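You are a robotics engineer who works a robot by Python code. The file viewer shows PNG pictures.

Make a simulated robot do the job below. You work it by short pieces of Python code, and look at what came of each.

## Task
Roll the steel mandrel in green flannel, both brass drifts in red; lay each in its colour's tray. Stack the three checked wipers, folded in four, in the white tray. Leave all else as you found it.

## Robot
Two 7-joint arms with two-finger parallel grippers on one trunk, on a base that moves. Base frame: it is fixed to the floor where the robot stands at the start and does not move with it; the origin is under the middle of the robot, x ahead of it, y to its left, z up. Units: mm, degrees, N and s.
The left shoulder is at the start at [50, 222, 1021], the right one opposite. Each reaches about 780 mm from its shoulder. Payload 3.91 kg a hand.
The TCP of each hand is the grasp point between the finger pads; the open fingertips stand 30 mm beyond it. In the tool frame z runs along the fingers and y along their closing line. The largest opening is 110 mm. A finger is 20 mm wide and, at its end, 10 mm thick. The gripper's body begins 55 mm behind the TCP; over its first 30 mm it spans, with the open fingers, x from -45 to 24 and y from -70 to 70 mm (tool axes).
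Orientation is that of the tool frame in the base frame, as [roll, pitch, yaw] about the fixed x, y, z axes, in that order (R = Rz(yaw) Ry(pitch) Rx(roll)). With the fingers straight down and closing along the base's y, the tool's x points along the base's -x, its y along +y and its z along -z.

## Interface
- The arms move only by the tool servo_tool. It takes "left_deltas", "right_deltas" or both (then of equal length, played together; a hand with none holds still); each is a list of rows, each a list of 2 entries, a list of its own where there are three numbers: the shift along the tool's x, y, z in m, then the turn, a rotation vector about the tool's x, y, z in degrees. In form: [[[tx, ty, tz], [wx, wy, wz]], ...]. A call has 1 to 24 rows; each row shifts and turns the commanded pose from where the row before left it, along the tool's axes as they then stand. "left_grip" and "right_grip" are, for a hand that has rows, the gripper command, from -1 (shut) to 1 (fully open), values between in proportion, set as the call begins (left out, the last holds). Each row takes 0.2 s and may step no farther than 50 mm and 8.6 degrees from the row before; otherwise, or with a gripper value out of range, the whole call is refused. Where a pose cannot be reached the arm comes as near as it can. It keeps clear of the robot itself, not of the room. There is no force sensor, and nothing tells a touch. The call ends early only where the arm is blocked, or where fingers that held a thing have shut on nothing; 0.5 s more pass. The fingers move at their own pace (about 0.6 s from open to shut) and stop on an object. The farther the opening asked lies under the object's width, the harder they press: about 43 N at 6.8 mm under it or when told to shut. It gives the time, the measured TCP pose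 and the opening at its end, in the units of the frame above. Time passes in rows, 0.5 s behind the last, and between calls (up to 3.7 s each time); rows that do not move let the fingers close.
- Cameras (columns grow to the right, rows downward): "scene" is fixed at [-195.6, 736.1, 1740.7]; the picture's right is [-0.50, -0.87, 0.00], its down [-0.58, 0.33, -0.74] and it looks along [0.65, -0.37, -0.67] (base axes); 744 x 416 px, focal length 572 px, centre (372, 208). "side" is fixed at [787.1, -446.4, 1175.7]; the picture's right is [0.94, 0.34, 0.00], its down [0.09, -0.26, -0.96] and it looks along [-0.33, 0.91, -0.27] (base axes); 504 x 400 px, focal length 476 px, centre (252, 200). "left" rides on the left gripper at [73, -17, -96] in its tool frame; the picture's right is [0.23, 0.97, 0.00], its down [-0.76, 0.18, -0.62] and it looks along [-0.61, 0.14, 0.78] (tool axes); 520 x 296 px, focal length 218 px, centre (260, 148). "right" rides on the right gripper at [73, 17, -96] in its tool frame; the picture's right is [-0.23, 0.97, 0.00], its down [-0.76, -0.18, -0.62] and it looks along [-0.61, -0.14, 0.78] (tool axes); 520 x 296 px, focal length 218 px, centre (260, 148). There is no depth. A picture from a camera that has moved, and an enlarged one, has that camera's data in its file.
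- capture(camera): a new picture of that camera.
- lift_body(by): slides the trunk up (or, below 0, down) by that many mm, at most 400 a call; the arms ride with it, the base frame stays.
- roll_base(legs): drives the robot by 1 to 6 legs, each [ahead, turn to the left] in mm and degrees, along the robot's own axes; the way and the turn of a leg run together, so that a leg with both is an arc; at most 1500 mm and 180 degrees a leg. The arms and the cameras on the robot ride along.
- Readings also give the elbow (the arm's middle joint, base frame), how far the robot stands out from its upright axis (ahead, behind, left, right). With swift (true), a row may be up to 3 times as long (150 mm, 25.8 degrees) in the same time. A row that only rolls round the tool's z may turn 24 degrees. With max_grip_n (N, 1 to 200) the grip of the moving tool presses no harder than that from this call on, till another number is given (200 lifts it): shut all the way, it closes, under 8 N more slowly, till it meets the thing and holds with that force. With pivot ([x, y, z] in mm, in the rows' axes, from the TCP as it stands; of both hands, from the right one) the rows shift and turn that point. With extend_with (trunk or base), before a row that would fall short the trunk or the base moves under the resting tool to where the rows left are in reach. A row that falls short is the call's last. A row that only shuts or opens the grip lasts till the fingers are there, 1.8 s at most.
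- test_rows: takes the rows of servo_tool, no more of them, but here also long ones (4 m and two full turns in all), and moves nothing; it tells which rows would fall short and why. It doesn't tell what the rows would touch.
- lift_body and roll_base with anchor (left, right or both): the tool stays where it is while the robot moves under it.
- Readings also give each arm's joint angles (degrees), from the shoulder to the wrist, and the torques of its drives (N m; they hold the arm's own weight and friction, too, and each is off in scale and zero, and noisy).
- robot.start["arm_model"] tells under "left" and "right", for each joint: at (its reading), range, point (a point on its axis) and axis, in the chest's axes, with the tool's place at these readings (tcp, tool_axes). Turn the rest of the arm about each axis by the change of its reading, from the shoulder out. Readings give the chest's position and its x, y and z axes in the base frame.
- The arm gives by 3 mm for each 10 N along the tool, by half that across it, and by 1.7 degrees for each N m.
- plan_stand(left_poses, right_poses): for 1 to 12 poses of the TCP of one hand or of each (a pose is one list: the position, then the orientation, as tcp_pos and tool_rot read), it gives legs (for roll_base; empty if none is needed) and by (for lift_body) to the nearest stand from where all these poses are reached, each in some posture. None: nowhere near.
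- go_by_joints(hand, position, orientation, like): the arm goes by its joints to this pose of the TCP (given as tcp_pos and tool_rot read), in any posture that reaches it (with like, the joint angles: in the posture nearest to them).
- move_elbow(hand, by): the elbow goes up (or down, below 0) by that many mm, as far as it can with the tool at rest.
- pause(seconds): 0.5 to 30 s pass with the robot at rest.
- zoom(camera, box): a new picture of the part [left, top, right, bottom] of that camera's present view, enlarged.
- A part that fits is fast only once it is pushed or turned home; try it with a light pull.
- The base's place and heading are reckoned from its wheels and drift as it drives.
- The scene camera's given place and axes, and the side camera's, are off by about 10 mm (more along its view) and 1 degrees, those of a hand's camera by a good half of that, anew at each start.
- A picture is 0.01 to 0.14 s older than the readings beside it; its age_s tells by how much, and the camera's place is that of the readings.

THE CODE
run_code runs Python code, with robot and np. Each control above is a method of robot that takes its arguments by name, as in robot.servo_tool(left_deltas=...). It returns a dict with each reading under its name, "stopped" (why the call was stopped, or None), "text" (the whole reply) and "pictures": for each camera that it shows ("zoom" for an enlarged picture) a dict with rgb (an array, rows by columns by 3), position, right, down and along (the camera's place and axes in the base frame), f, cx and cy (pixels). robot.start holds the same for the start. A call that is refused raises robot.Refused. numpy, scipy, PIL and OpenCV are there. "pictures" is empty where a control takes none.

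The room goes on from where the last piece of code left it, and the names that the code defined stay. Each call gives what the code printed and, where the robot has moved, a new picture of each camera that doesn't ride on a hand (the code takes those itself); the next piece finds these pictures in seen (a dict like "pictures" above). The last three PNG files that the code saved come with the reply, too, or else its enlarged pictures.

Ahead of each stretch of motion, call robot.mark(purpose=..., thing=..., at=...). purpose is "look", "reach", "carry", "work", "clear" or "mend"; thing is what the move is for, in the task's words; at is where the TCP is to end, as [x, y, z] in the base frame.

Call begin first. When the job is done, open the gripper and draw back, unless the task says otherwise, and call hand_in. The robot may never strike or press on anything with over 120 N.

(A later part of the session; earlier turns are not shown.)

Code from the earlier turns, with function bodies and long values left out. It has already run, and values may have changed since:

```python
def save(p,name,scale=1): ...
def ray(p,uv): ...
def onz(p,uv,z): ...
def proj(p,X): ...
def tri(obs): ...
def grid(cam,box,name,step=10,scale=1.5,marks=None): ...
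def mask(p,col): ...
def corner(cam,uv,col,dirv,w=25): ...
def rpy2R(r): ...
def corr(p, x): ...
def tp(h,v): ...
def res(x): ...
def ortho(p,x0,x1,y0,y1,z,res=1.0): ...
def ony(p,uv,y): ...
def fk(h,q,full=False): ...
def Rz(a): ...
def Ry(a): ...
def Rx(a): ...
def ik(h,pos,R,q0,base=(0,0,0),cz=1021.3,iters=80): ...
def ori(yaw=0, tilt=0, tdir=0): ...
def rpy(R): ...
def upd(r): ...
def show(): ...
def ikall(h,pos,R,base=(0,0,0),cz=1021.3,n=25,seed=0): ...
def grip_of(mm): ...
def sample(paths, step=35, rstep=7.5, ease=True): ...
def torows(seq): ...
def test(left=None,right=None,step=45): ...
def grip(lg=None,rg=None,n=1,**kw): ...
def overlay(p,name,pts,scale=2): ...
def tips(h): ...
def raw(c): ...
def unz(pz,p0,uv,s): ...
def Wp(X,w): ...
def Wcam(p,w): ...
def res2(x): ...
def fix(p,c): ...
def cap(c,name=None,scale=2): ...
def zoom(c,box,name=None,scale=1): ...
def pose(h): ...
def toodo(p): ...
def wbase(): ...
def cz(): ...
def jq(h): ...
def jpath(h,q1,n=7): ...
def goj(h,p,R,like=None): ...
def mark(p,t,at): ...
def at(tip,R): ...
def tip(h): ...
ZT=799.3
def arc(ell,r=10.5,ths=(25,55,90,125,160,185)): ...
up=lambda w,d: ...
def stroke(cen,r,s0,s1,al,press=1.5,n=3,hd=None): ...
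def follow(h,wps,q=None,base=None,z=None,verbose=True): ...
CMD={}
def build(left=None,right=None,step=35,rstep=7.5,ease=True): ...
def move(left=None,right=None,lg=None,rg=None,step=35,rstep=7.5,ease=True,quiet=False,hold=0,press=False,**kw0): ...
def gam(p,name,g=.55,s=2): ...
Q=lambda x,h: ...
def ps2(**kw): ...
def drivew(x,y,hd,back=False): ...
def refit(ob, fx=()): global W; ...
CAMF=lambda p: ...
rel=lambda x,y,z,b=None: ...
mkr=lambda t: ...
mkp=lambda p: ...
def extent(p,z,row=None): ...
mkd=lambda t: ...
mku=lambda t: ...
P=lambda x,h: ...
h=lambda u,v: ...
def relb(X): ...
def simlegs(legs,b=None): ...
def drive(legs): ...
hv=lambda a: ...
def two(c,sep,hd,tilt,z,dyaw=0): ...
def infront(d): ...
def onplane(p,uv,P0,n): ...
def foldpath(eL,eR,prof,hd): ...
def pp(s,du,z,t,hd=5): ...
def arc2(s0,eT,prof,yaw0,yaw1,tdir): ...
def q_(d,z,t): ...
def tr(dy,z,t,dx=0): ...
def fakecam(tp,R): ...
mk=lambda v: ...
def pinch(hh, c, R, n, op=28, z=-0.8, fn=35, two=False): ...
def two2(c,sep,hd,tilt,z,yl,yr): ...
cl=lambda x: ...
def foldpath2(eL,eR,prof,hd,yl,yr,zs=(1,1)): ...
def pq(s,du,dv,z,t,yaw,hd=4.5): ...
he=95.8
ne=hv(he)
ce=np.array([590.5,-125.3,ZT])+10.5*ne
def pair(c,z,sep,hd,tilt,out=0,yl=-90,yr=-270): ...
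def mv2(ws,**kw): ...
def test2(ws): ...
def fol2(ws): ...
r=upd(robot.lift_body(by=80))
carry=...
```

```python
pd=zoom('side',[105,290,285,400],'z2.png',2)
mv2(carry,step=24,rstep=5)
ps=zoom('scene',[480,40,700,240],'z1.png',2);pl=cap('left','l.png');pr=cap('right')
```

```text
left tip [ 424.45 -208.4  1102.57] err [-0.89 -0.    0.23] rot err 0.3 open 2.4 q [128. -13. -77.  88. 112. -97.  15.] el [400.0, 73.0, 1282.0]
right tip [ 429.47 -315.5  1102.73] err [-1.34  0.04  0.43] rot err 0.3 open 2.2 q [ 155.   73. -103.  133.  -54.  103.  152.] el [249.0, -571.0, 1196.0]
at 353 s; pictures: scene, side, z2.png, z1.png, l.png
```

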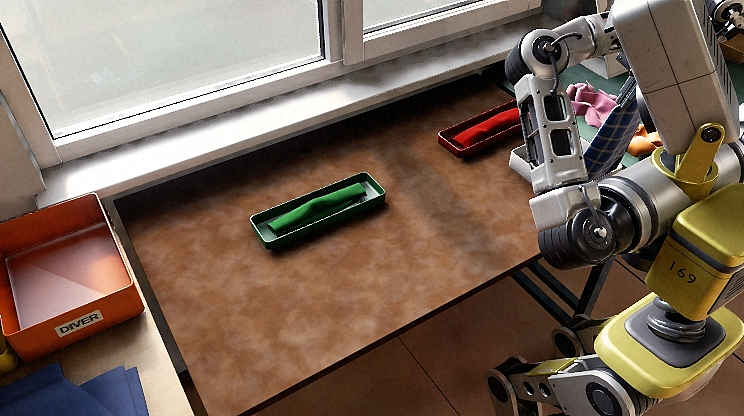

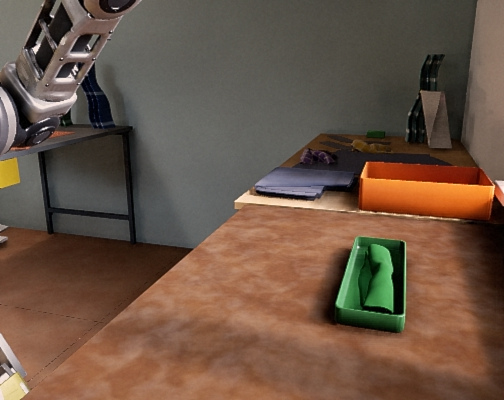

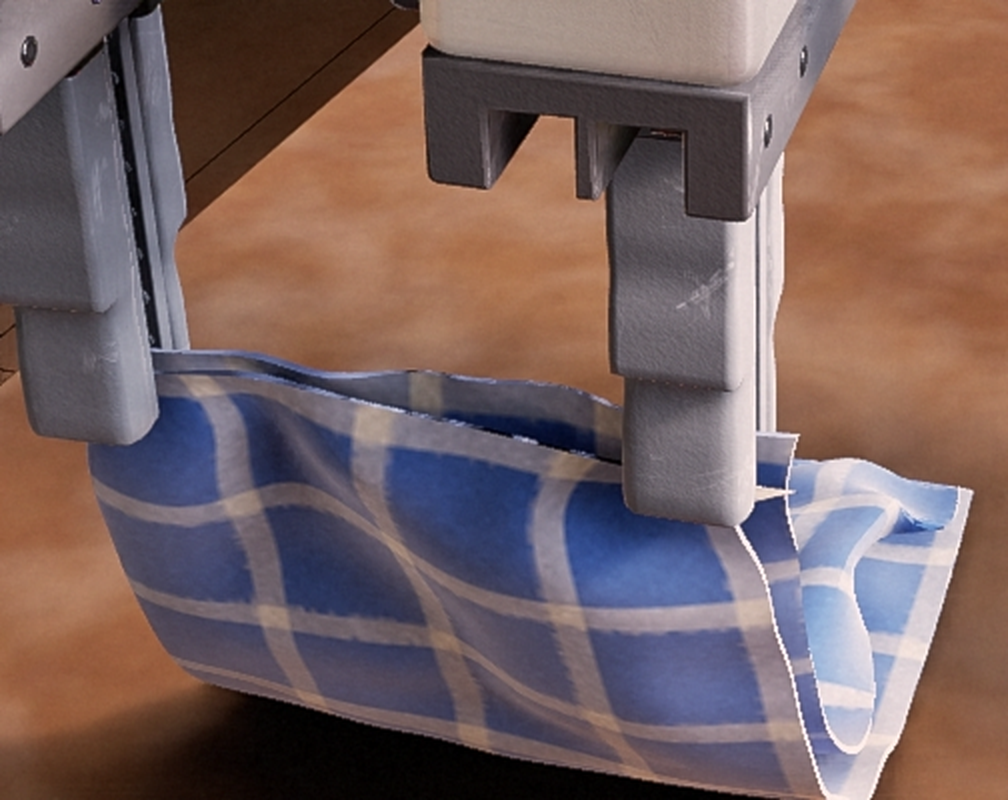

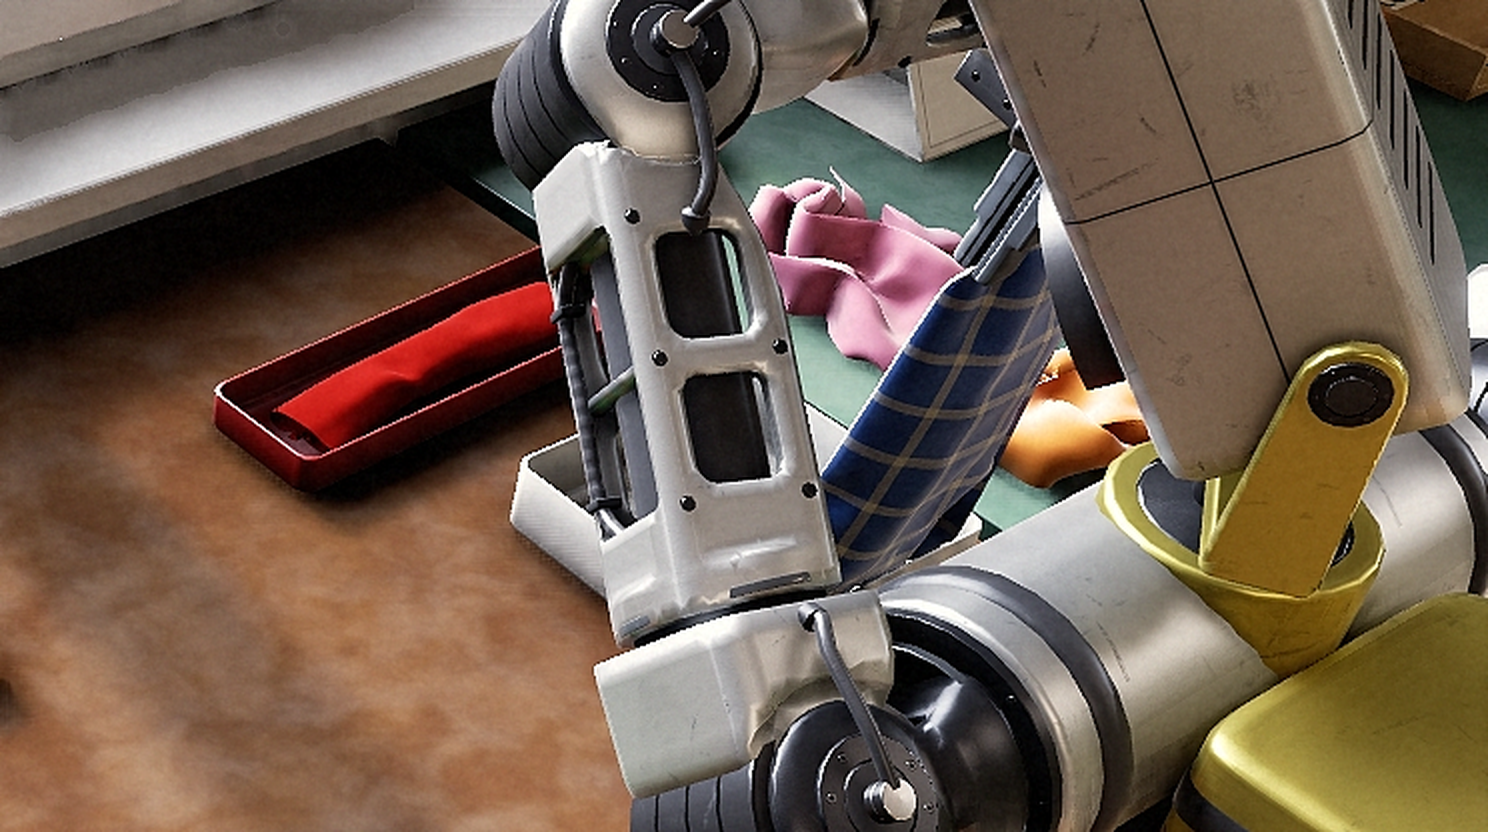

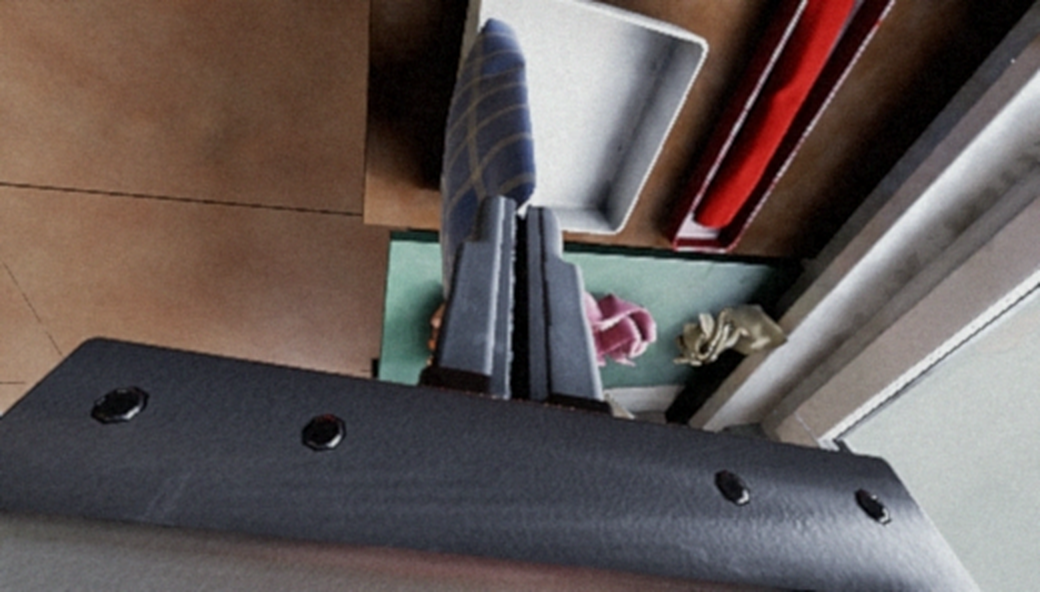

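```python
plz=zoom('left',[190,0,320,115],'l.png',2);gam(plz,'l.png',0.6,2)
prz=zoom('right',[190,0,330,125],'r.png',2);gam(prz,'r.png',0.7,2)
ps=zoom('scene',[565,135,645,200],'z1.png',2);gam(ps,'z1.png',0.6,2)
```

```text
at 353 s; pictures: l.png, r.png, z1.png
```

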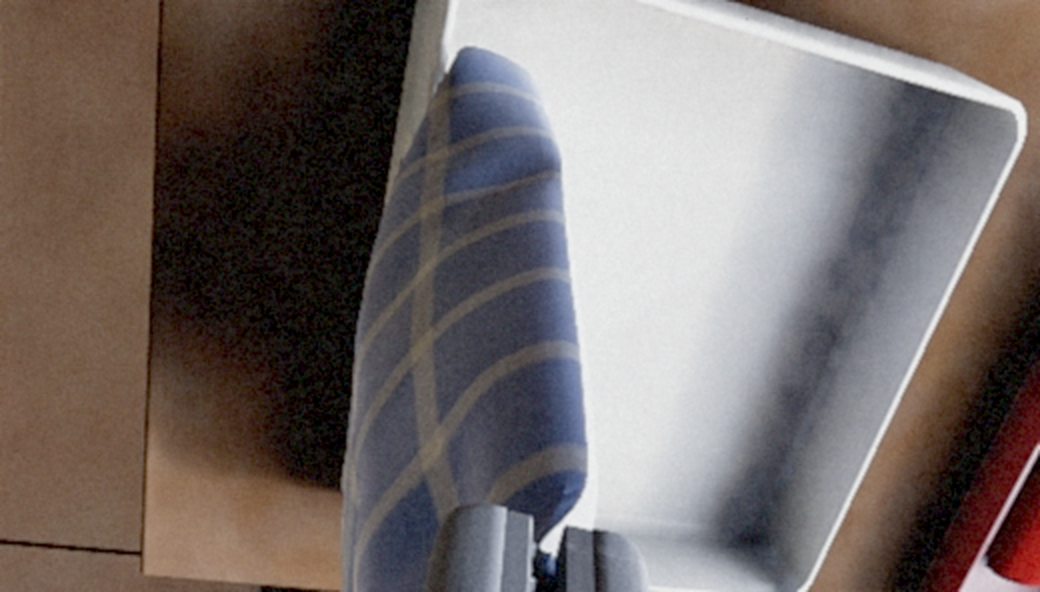

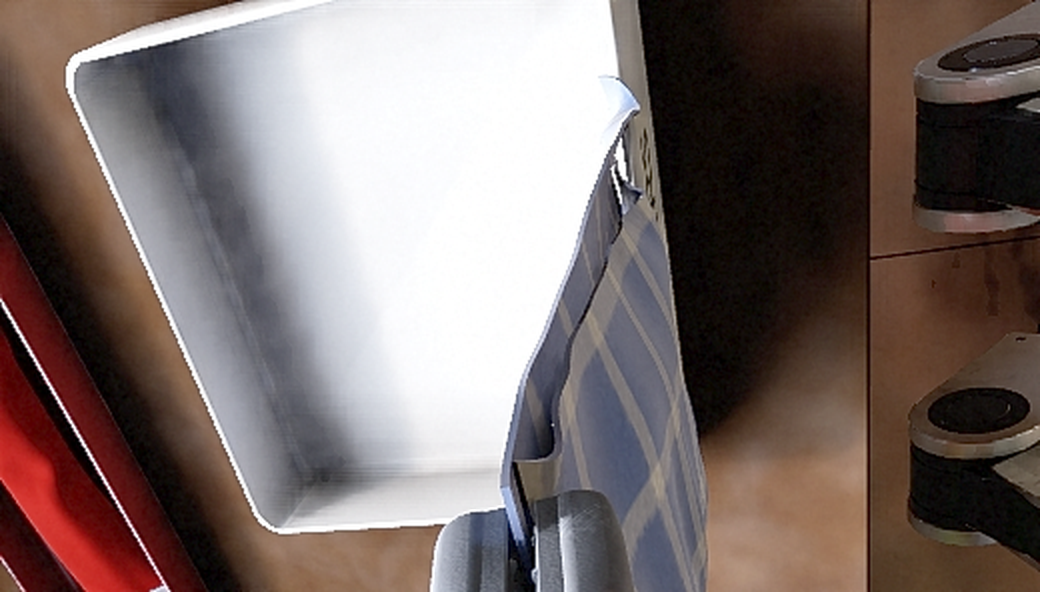

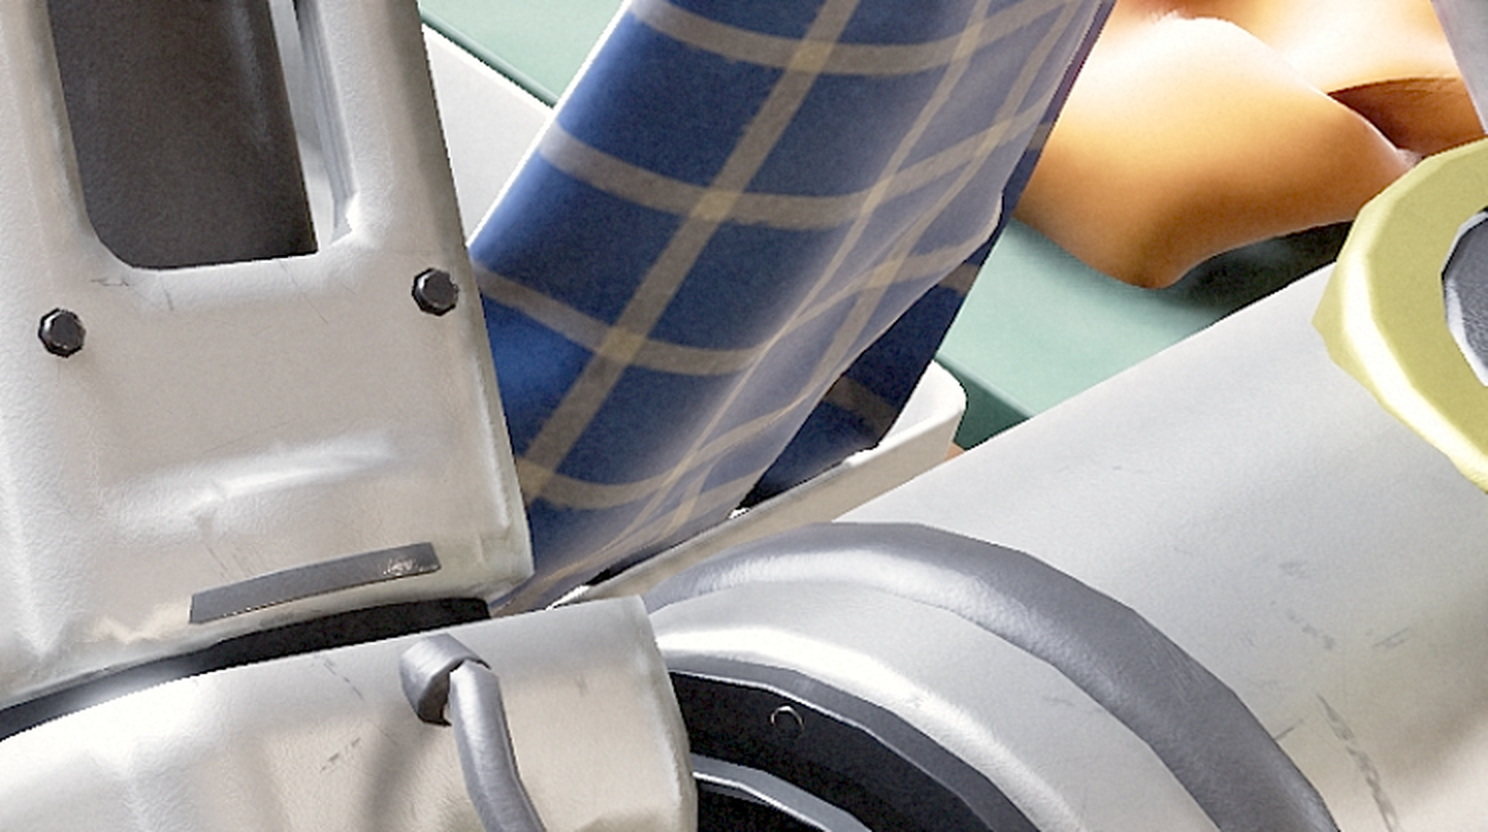

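```python
print(onz(plz,h(470,47),845),onz(prz,h(620,85),845),onz(prz,h(625,185),845))
mv2([pair((420,-264),320,107.5,2,15,1.5)],step=15,hold=2,quiet=True)
mv2([pair((420,-268),282,107.5,2,14,1.5)],step=15)
plz=zoom('left',[170,0,320,115],'l.png',2);gam(plz,'l.png',0.6,2)
prz=zoom('right',[190,0,340,125],'r.png',2);gam(prz,'r.png',0.7,2)
```

```text
[ 465.02 -190.77  845.  ] [ 461.3  -323.98  845.  ] [ 463.26 -294.04  845.  ]
left tip [ 417.8  -213.9  1081.33] err [-0.42  0.48  0.  ] rot err 0.3 open 2.4 q [127. -14. -79.  90. 112. -94.  16.] el [403.0, 69.0, 1277.0]
right tip [ 422.16 -321.45 1081.14] err [ 0.13  0.2  -0.2 ] rot err 0.3 open 2.2 q [ 153.   76. -103.  137.  -56.  103.  154.] el [244.0, -577.0, 1179.0]
at 357 s; pictures: scene, side, l.png, r.png
```

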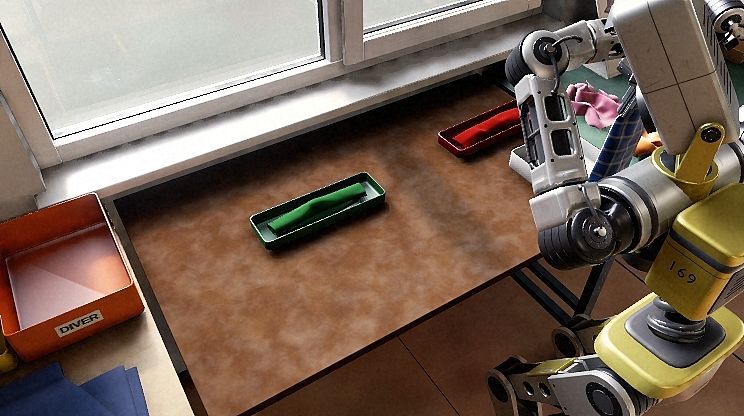

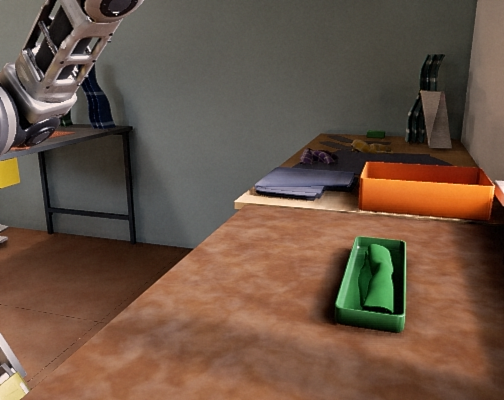

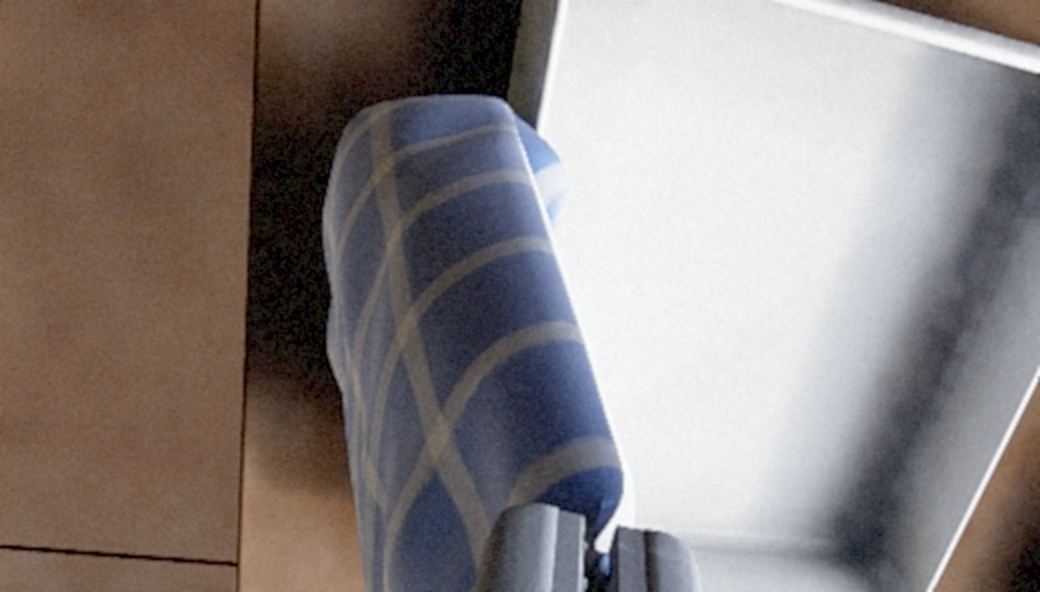

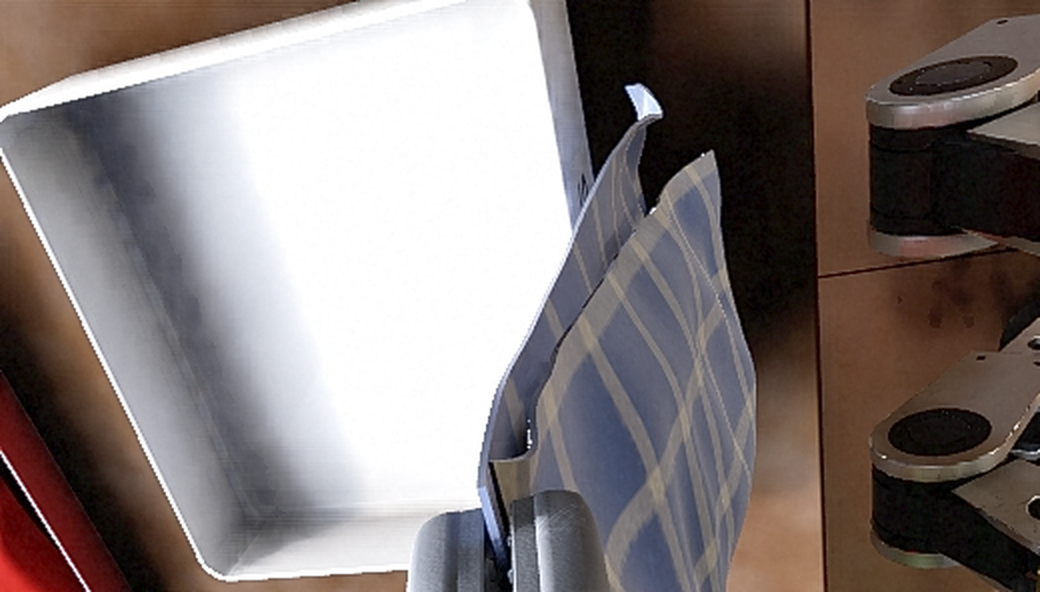

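```python
def tp(x,z,t,sep=107.5,dy=0,out=1.5): return pair((x,-265.5+dy+(x-559)*np.tan(np.radians(2))),z,sep,2,t,out)
w=[tp(475,268,15),tp(545,215,16),tp(605,160,16),tp(650,125,14),tp(685,110,12)]
test2(w)
mark('work','blue checked wiper',w[-1][1][0])
mv2(w,step=18)
plz=cap('left','l.png');prz=cap('right','r.png');ps=zoom('scene',[490,90,650,215],'z1.png',2)
```

```text
every row is in reach
left tip [ 682.11 -206.6   908.18] err [-1.06  0.72 -1.13] rot err 0.2 open 2.2 q [  97.  -23. -100.   37.   95.  -80.  -30.] el [444.0, 25.0, 1131.0]
right tip [ 686.12 -315.78  908.15] err [-0.7  -0.96 -1.13] rot err 0.2 open 2.2 q [ 113.   49. -118.   93.  -82.   69.  131.] el [394.0, -499.0, 1175.0]
at 361 s; pictures: scene, side, l.png, r.png, z1.png
```

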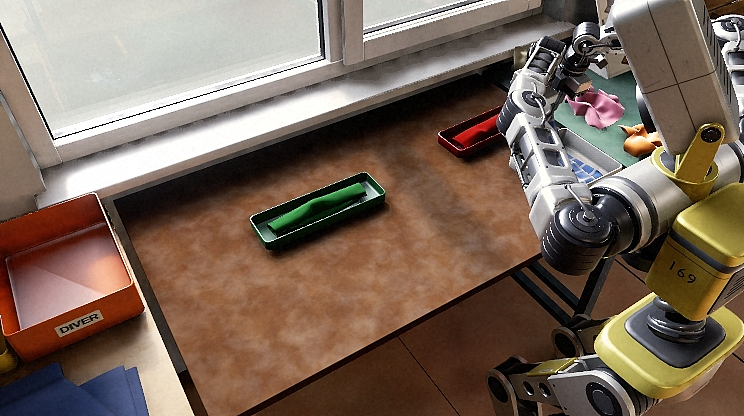

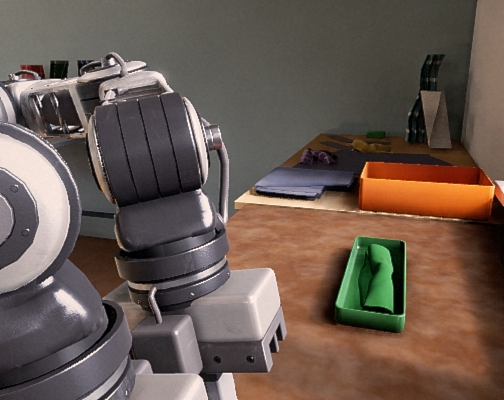

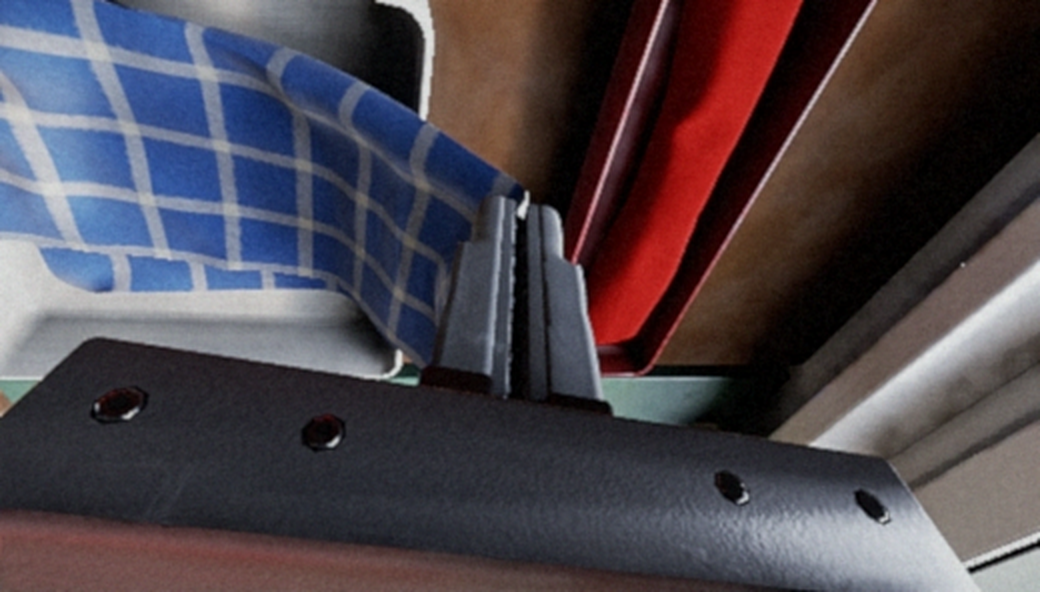

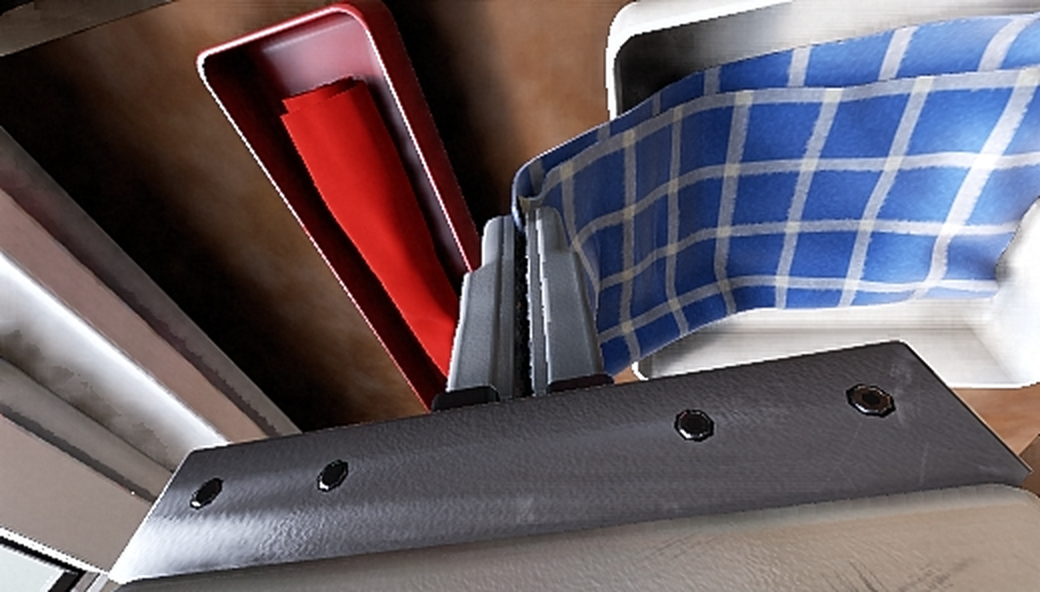

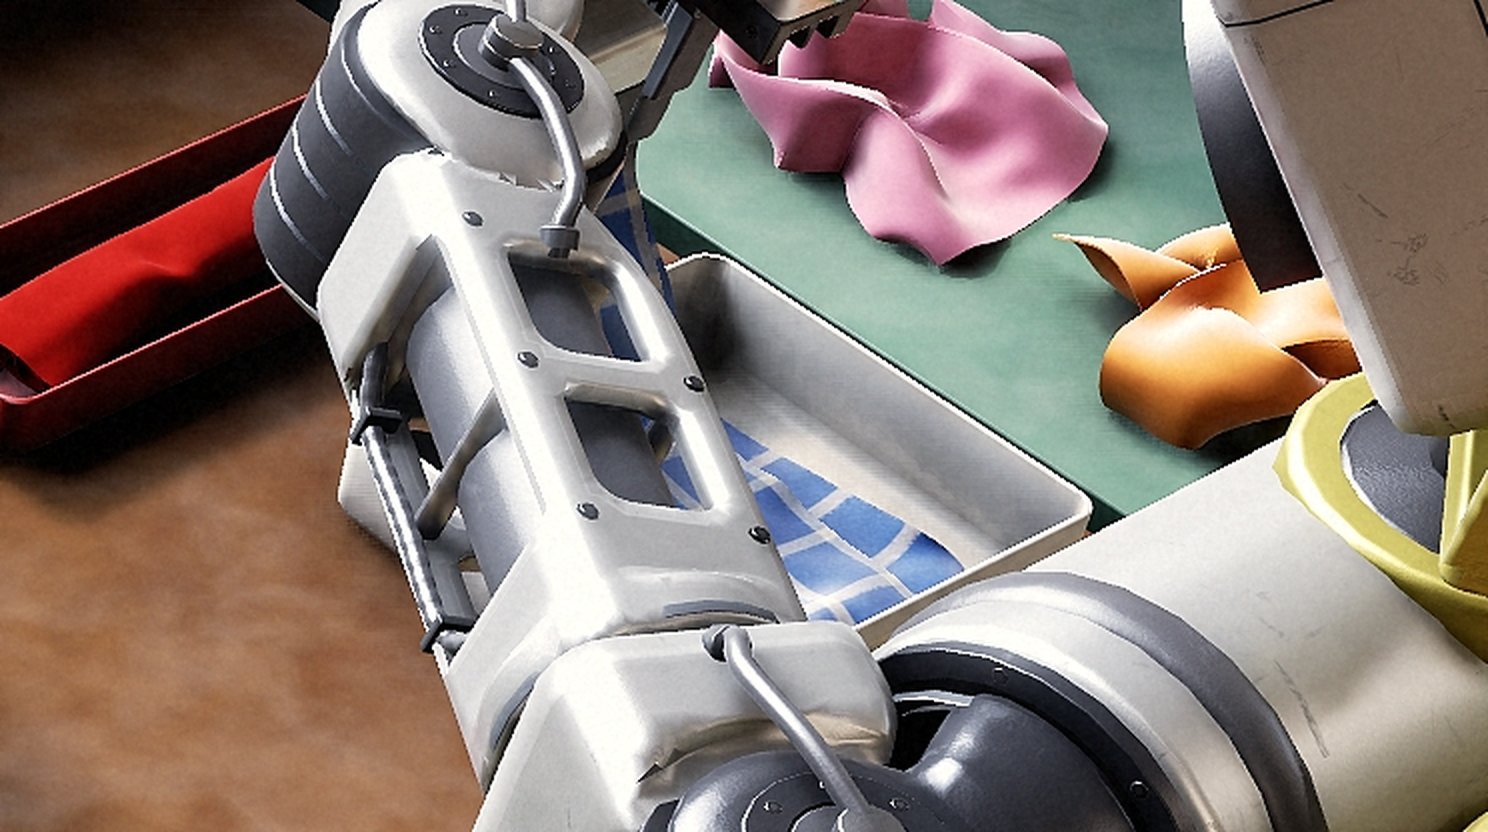

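```python
ortho(zoom('left',[0,0,260,190]),440,680,-380,-150,805,0.3).save('o1.png')
ortho(zoom('right',[260,0,520,190]),440,680,-380,-150,805,0.3).save('o2.png')
ortho(ps,440,680,-380,-150,805,0.3).save('o3.png')
```

```text
at 361 s; pictures: o1.png, o2.png, o3.png
```

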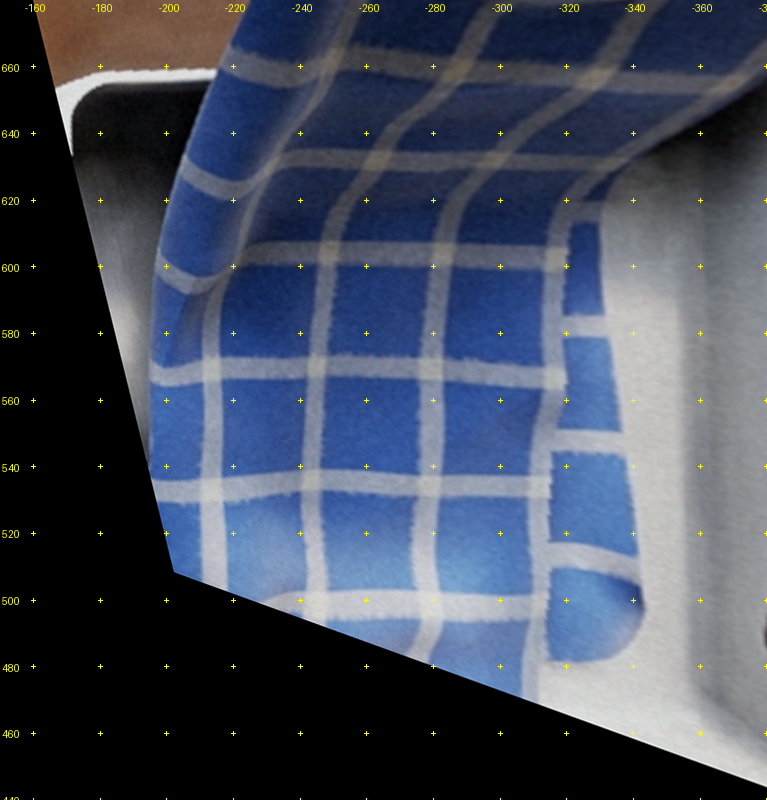

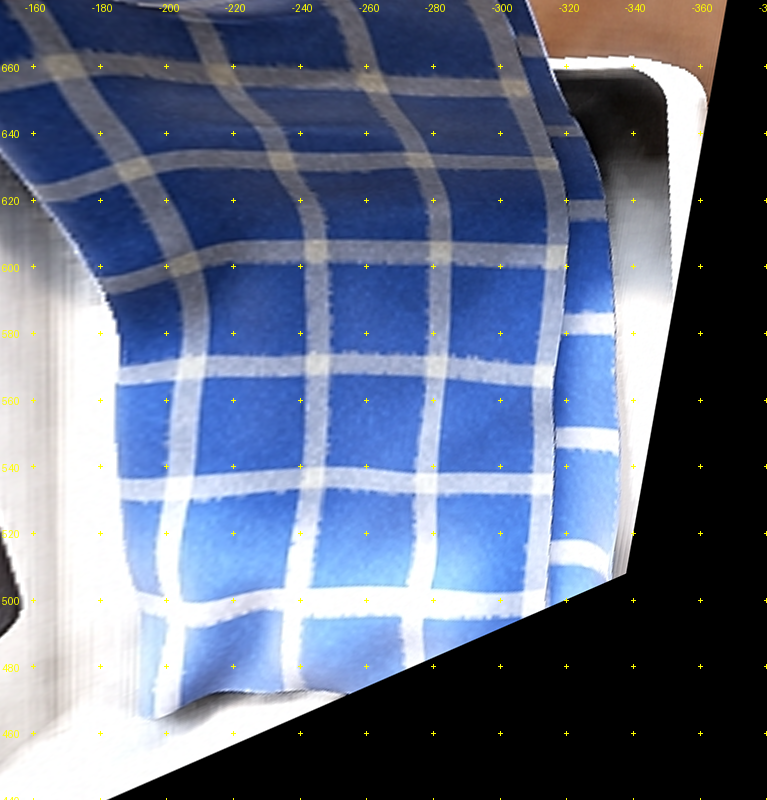

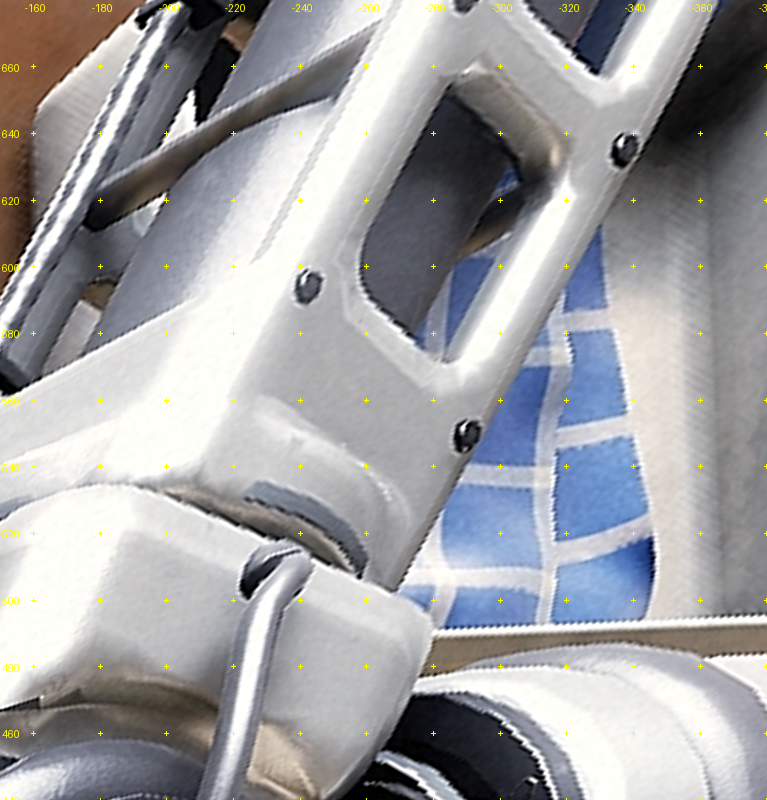

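```python
w=[tp(704,110,18)]
test2(w);mv2(w,step=12,quiet=True)
w=[tp(662,114,16,dy=1),tp(620,116,15,dy=2),tp(580,100,15,dy=3),tp(547,68,14,dy=4),tp(524,37,13,dy=5),tp(514,18,12,dy=5)]
test2(w);mv2(w,step=17)
plz=cap('left','l.png');prz=cap('right','r.png');ps=zoom('scene',[490,90,650,215],'z1.png',2)
```

```text
every row is in reach
every row is in reach
left tip [ 512.47 -207.94  817.51] err [0.14 0.54 0.17] rot err 0.5 open 2.2 q [  98.  -15. -109.   87.   86.  -70.   13.] el [459.0, 65.0, 1131.0]
right tip [ 515.67 -316.04  817.39] err [-0.3  -0.35  0.07] rot err 0.4 open 2.2 q [ 103.   72. -120.  133. -110.   67.  155.] el [309.0, -567.0, 1114.0]
at 366 s; pictures: scene, side, l.png, r.png, z1.png
```

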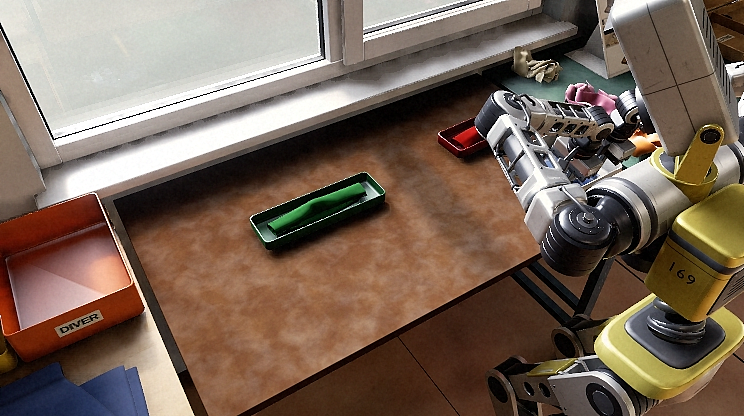

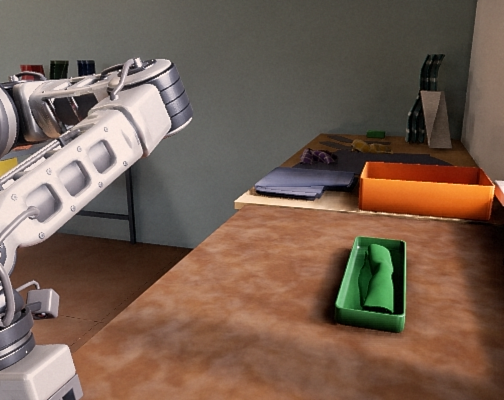

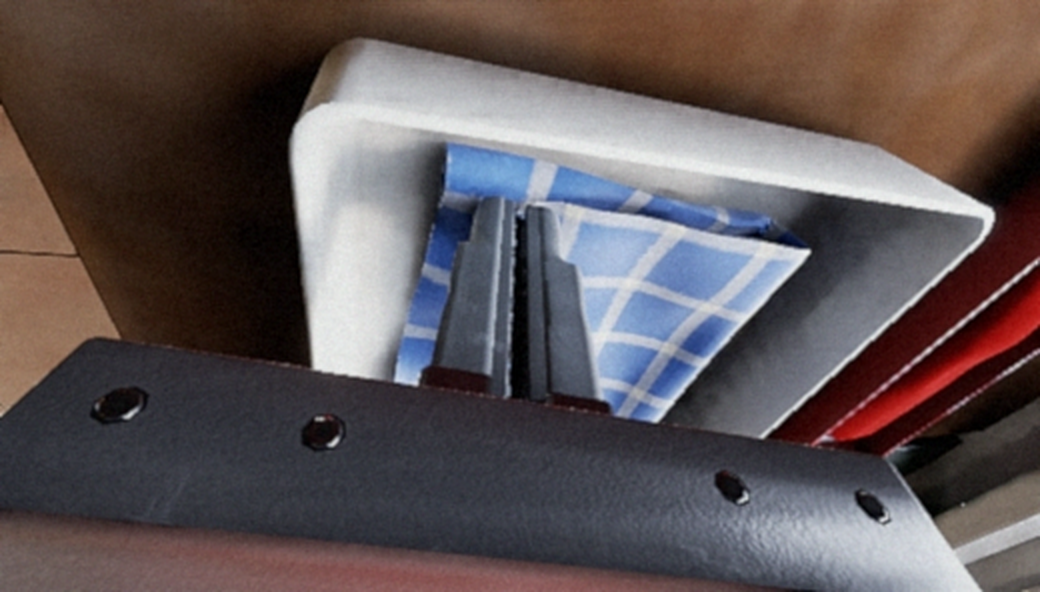

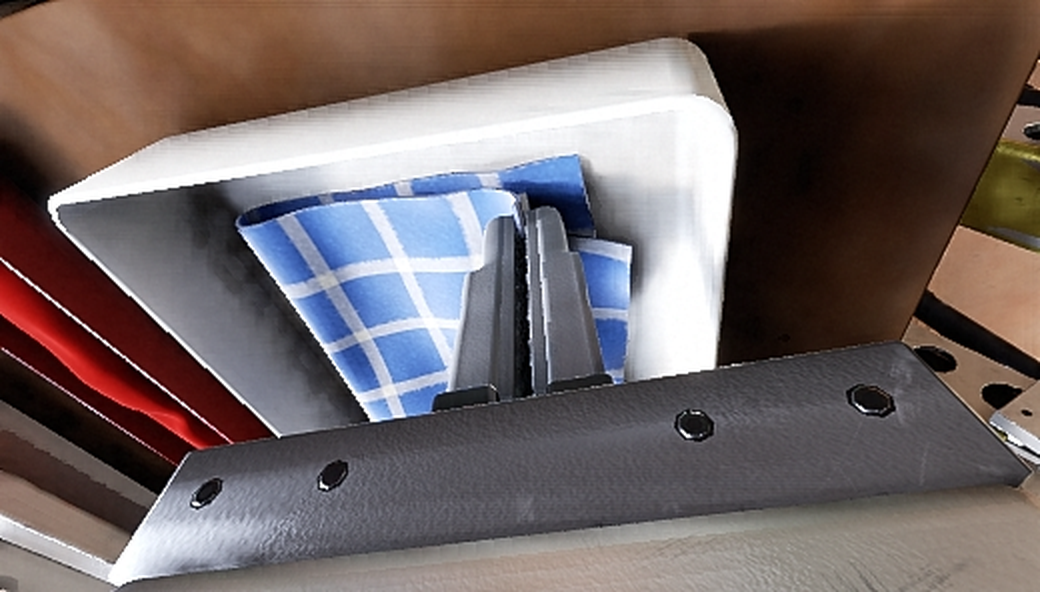

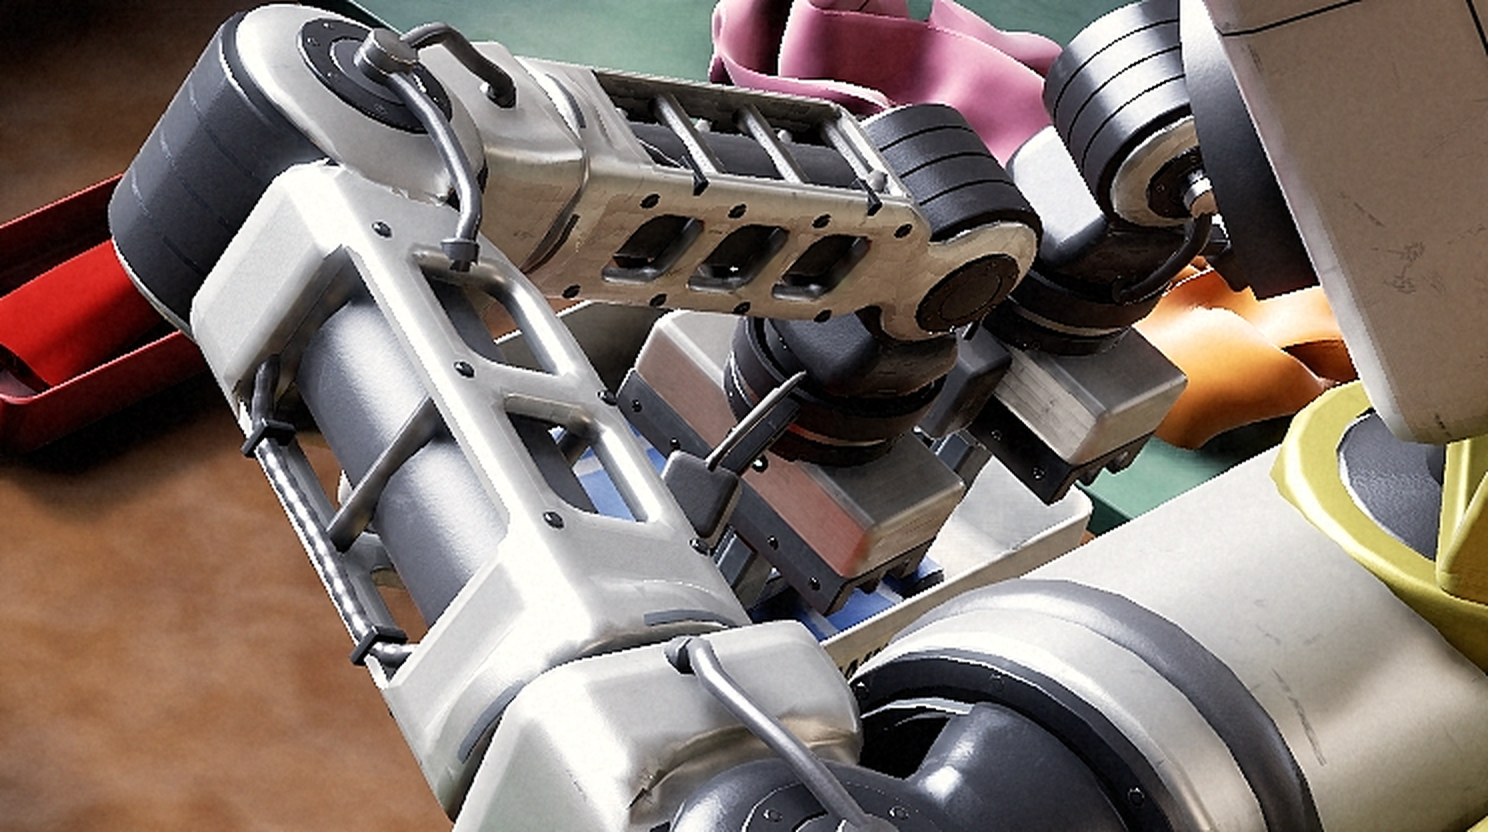

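```python
ortho(zoom('left',[190,50,420,215]),460,660,-280,-160,811,0.22).save('o1.png')
ortho(zoom('right',[100,50,340,215]),460,660,-370,-250,808,0.22).save('o2.png')
```

```text
at 366 s; pictures: o1.png, o2.png
```

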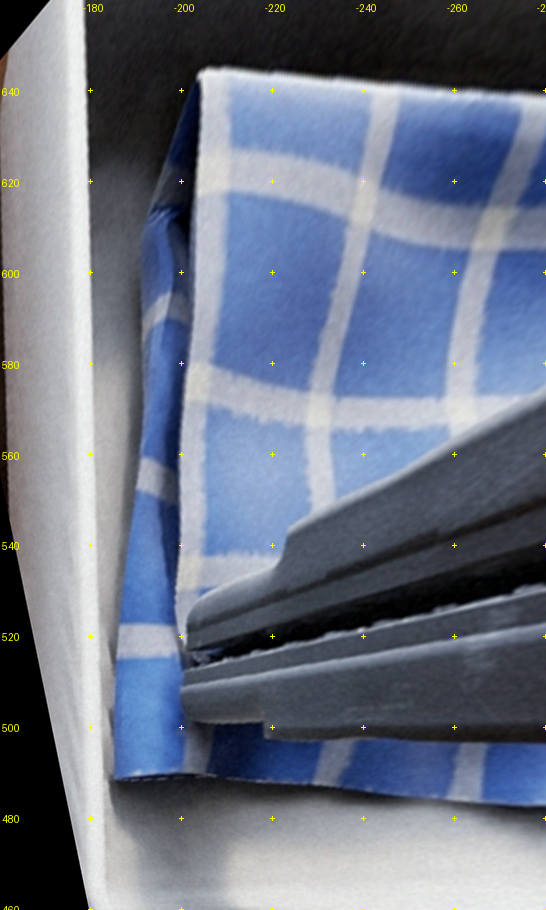

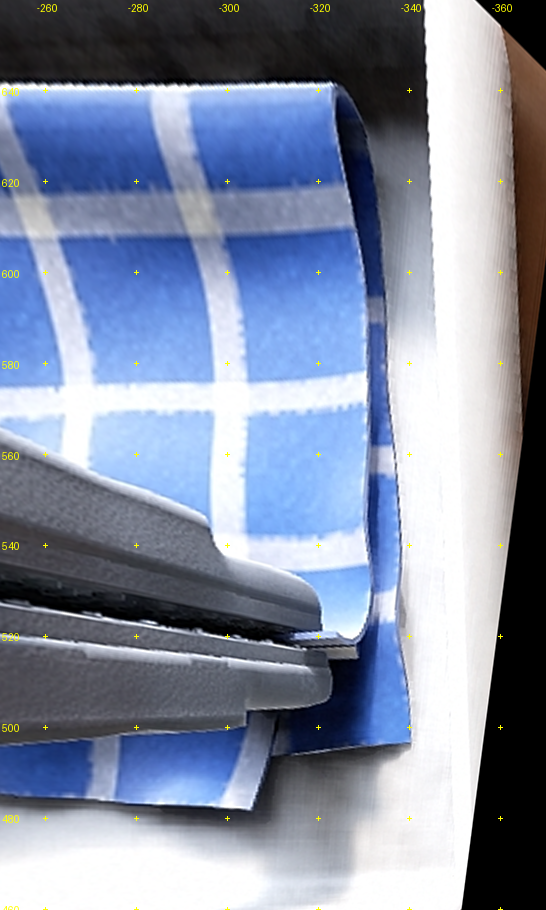

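```python
mv2([tp(505,18,12,dy=8)],step=10,quiet=True)
grip(lg=14,rg=14,max_grip_n=200)
mark('clear','blue checked wiper',tp(500,150,0,sep=260)[1][0])
mv2([tp(494,27,10,dy=8),tp(490,62,8,dy=8)],step=18,quiet=True)
wl=[tp(490,110,4,sep=150,dy=20)[0],at([490,150,ZT+150],ori(-88))]
wr=[tp(490,110,4,sep=150,dy=20)[1],at([500,-300,ZT+150],ori(-180))]
test(left=wl,right=wr)
move(left=wl,right=wr,lg=30,rg=30,step=38,rstep=8.3)
prz=cap('right','r.png');ps=zoom('scene',[500,115,630,215],'z1.png',2)
```

```text
open 14.3 14.3 None
every row is in reach
left tip [490.38 150.39 948.  ] err [ 0.42  0.6  -1.3 ] rot err 0.5 open 30.4 q [109.  59. -98. 126. 103. -91. -24.] el [330.0, 400.0, 1157.0]
right tip [ 500.56 -300.17  949.3 ] err [ 0.61 -0.07  0.  ] rot err 0.3 open 30.1 q [ 116.   65. -104.  127.  -76.   91.   63.] el [331.0, -550.0, 1160.0]
at 371 s; pictures: scene, side, r.png, z1.png
```

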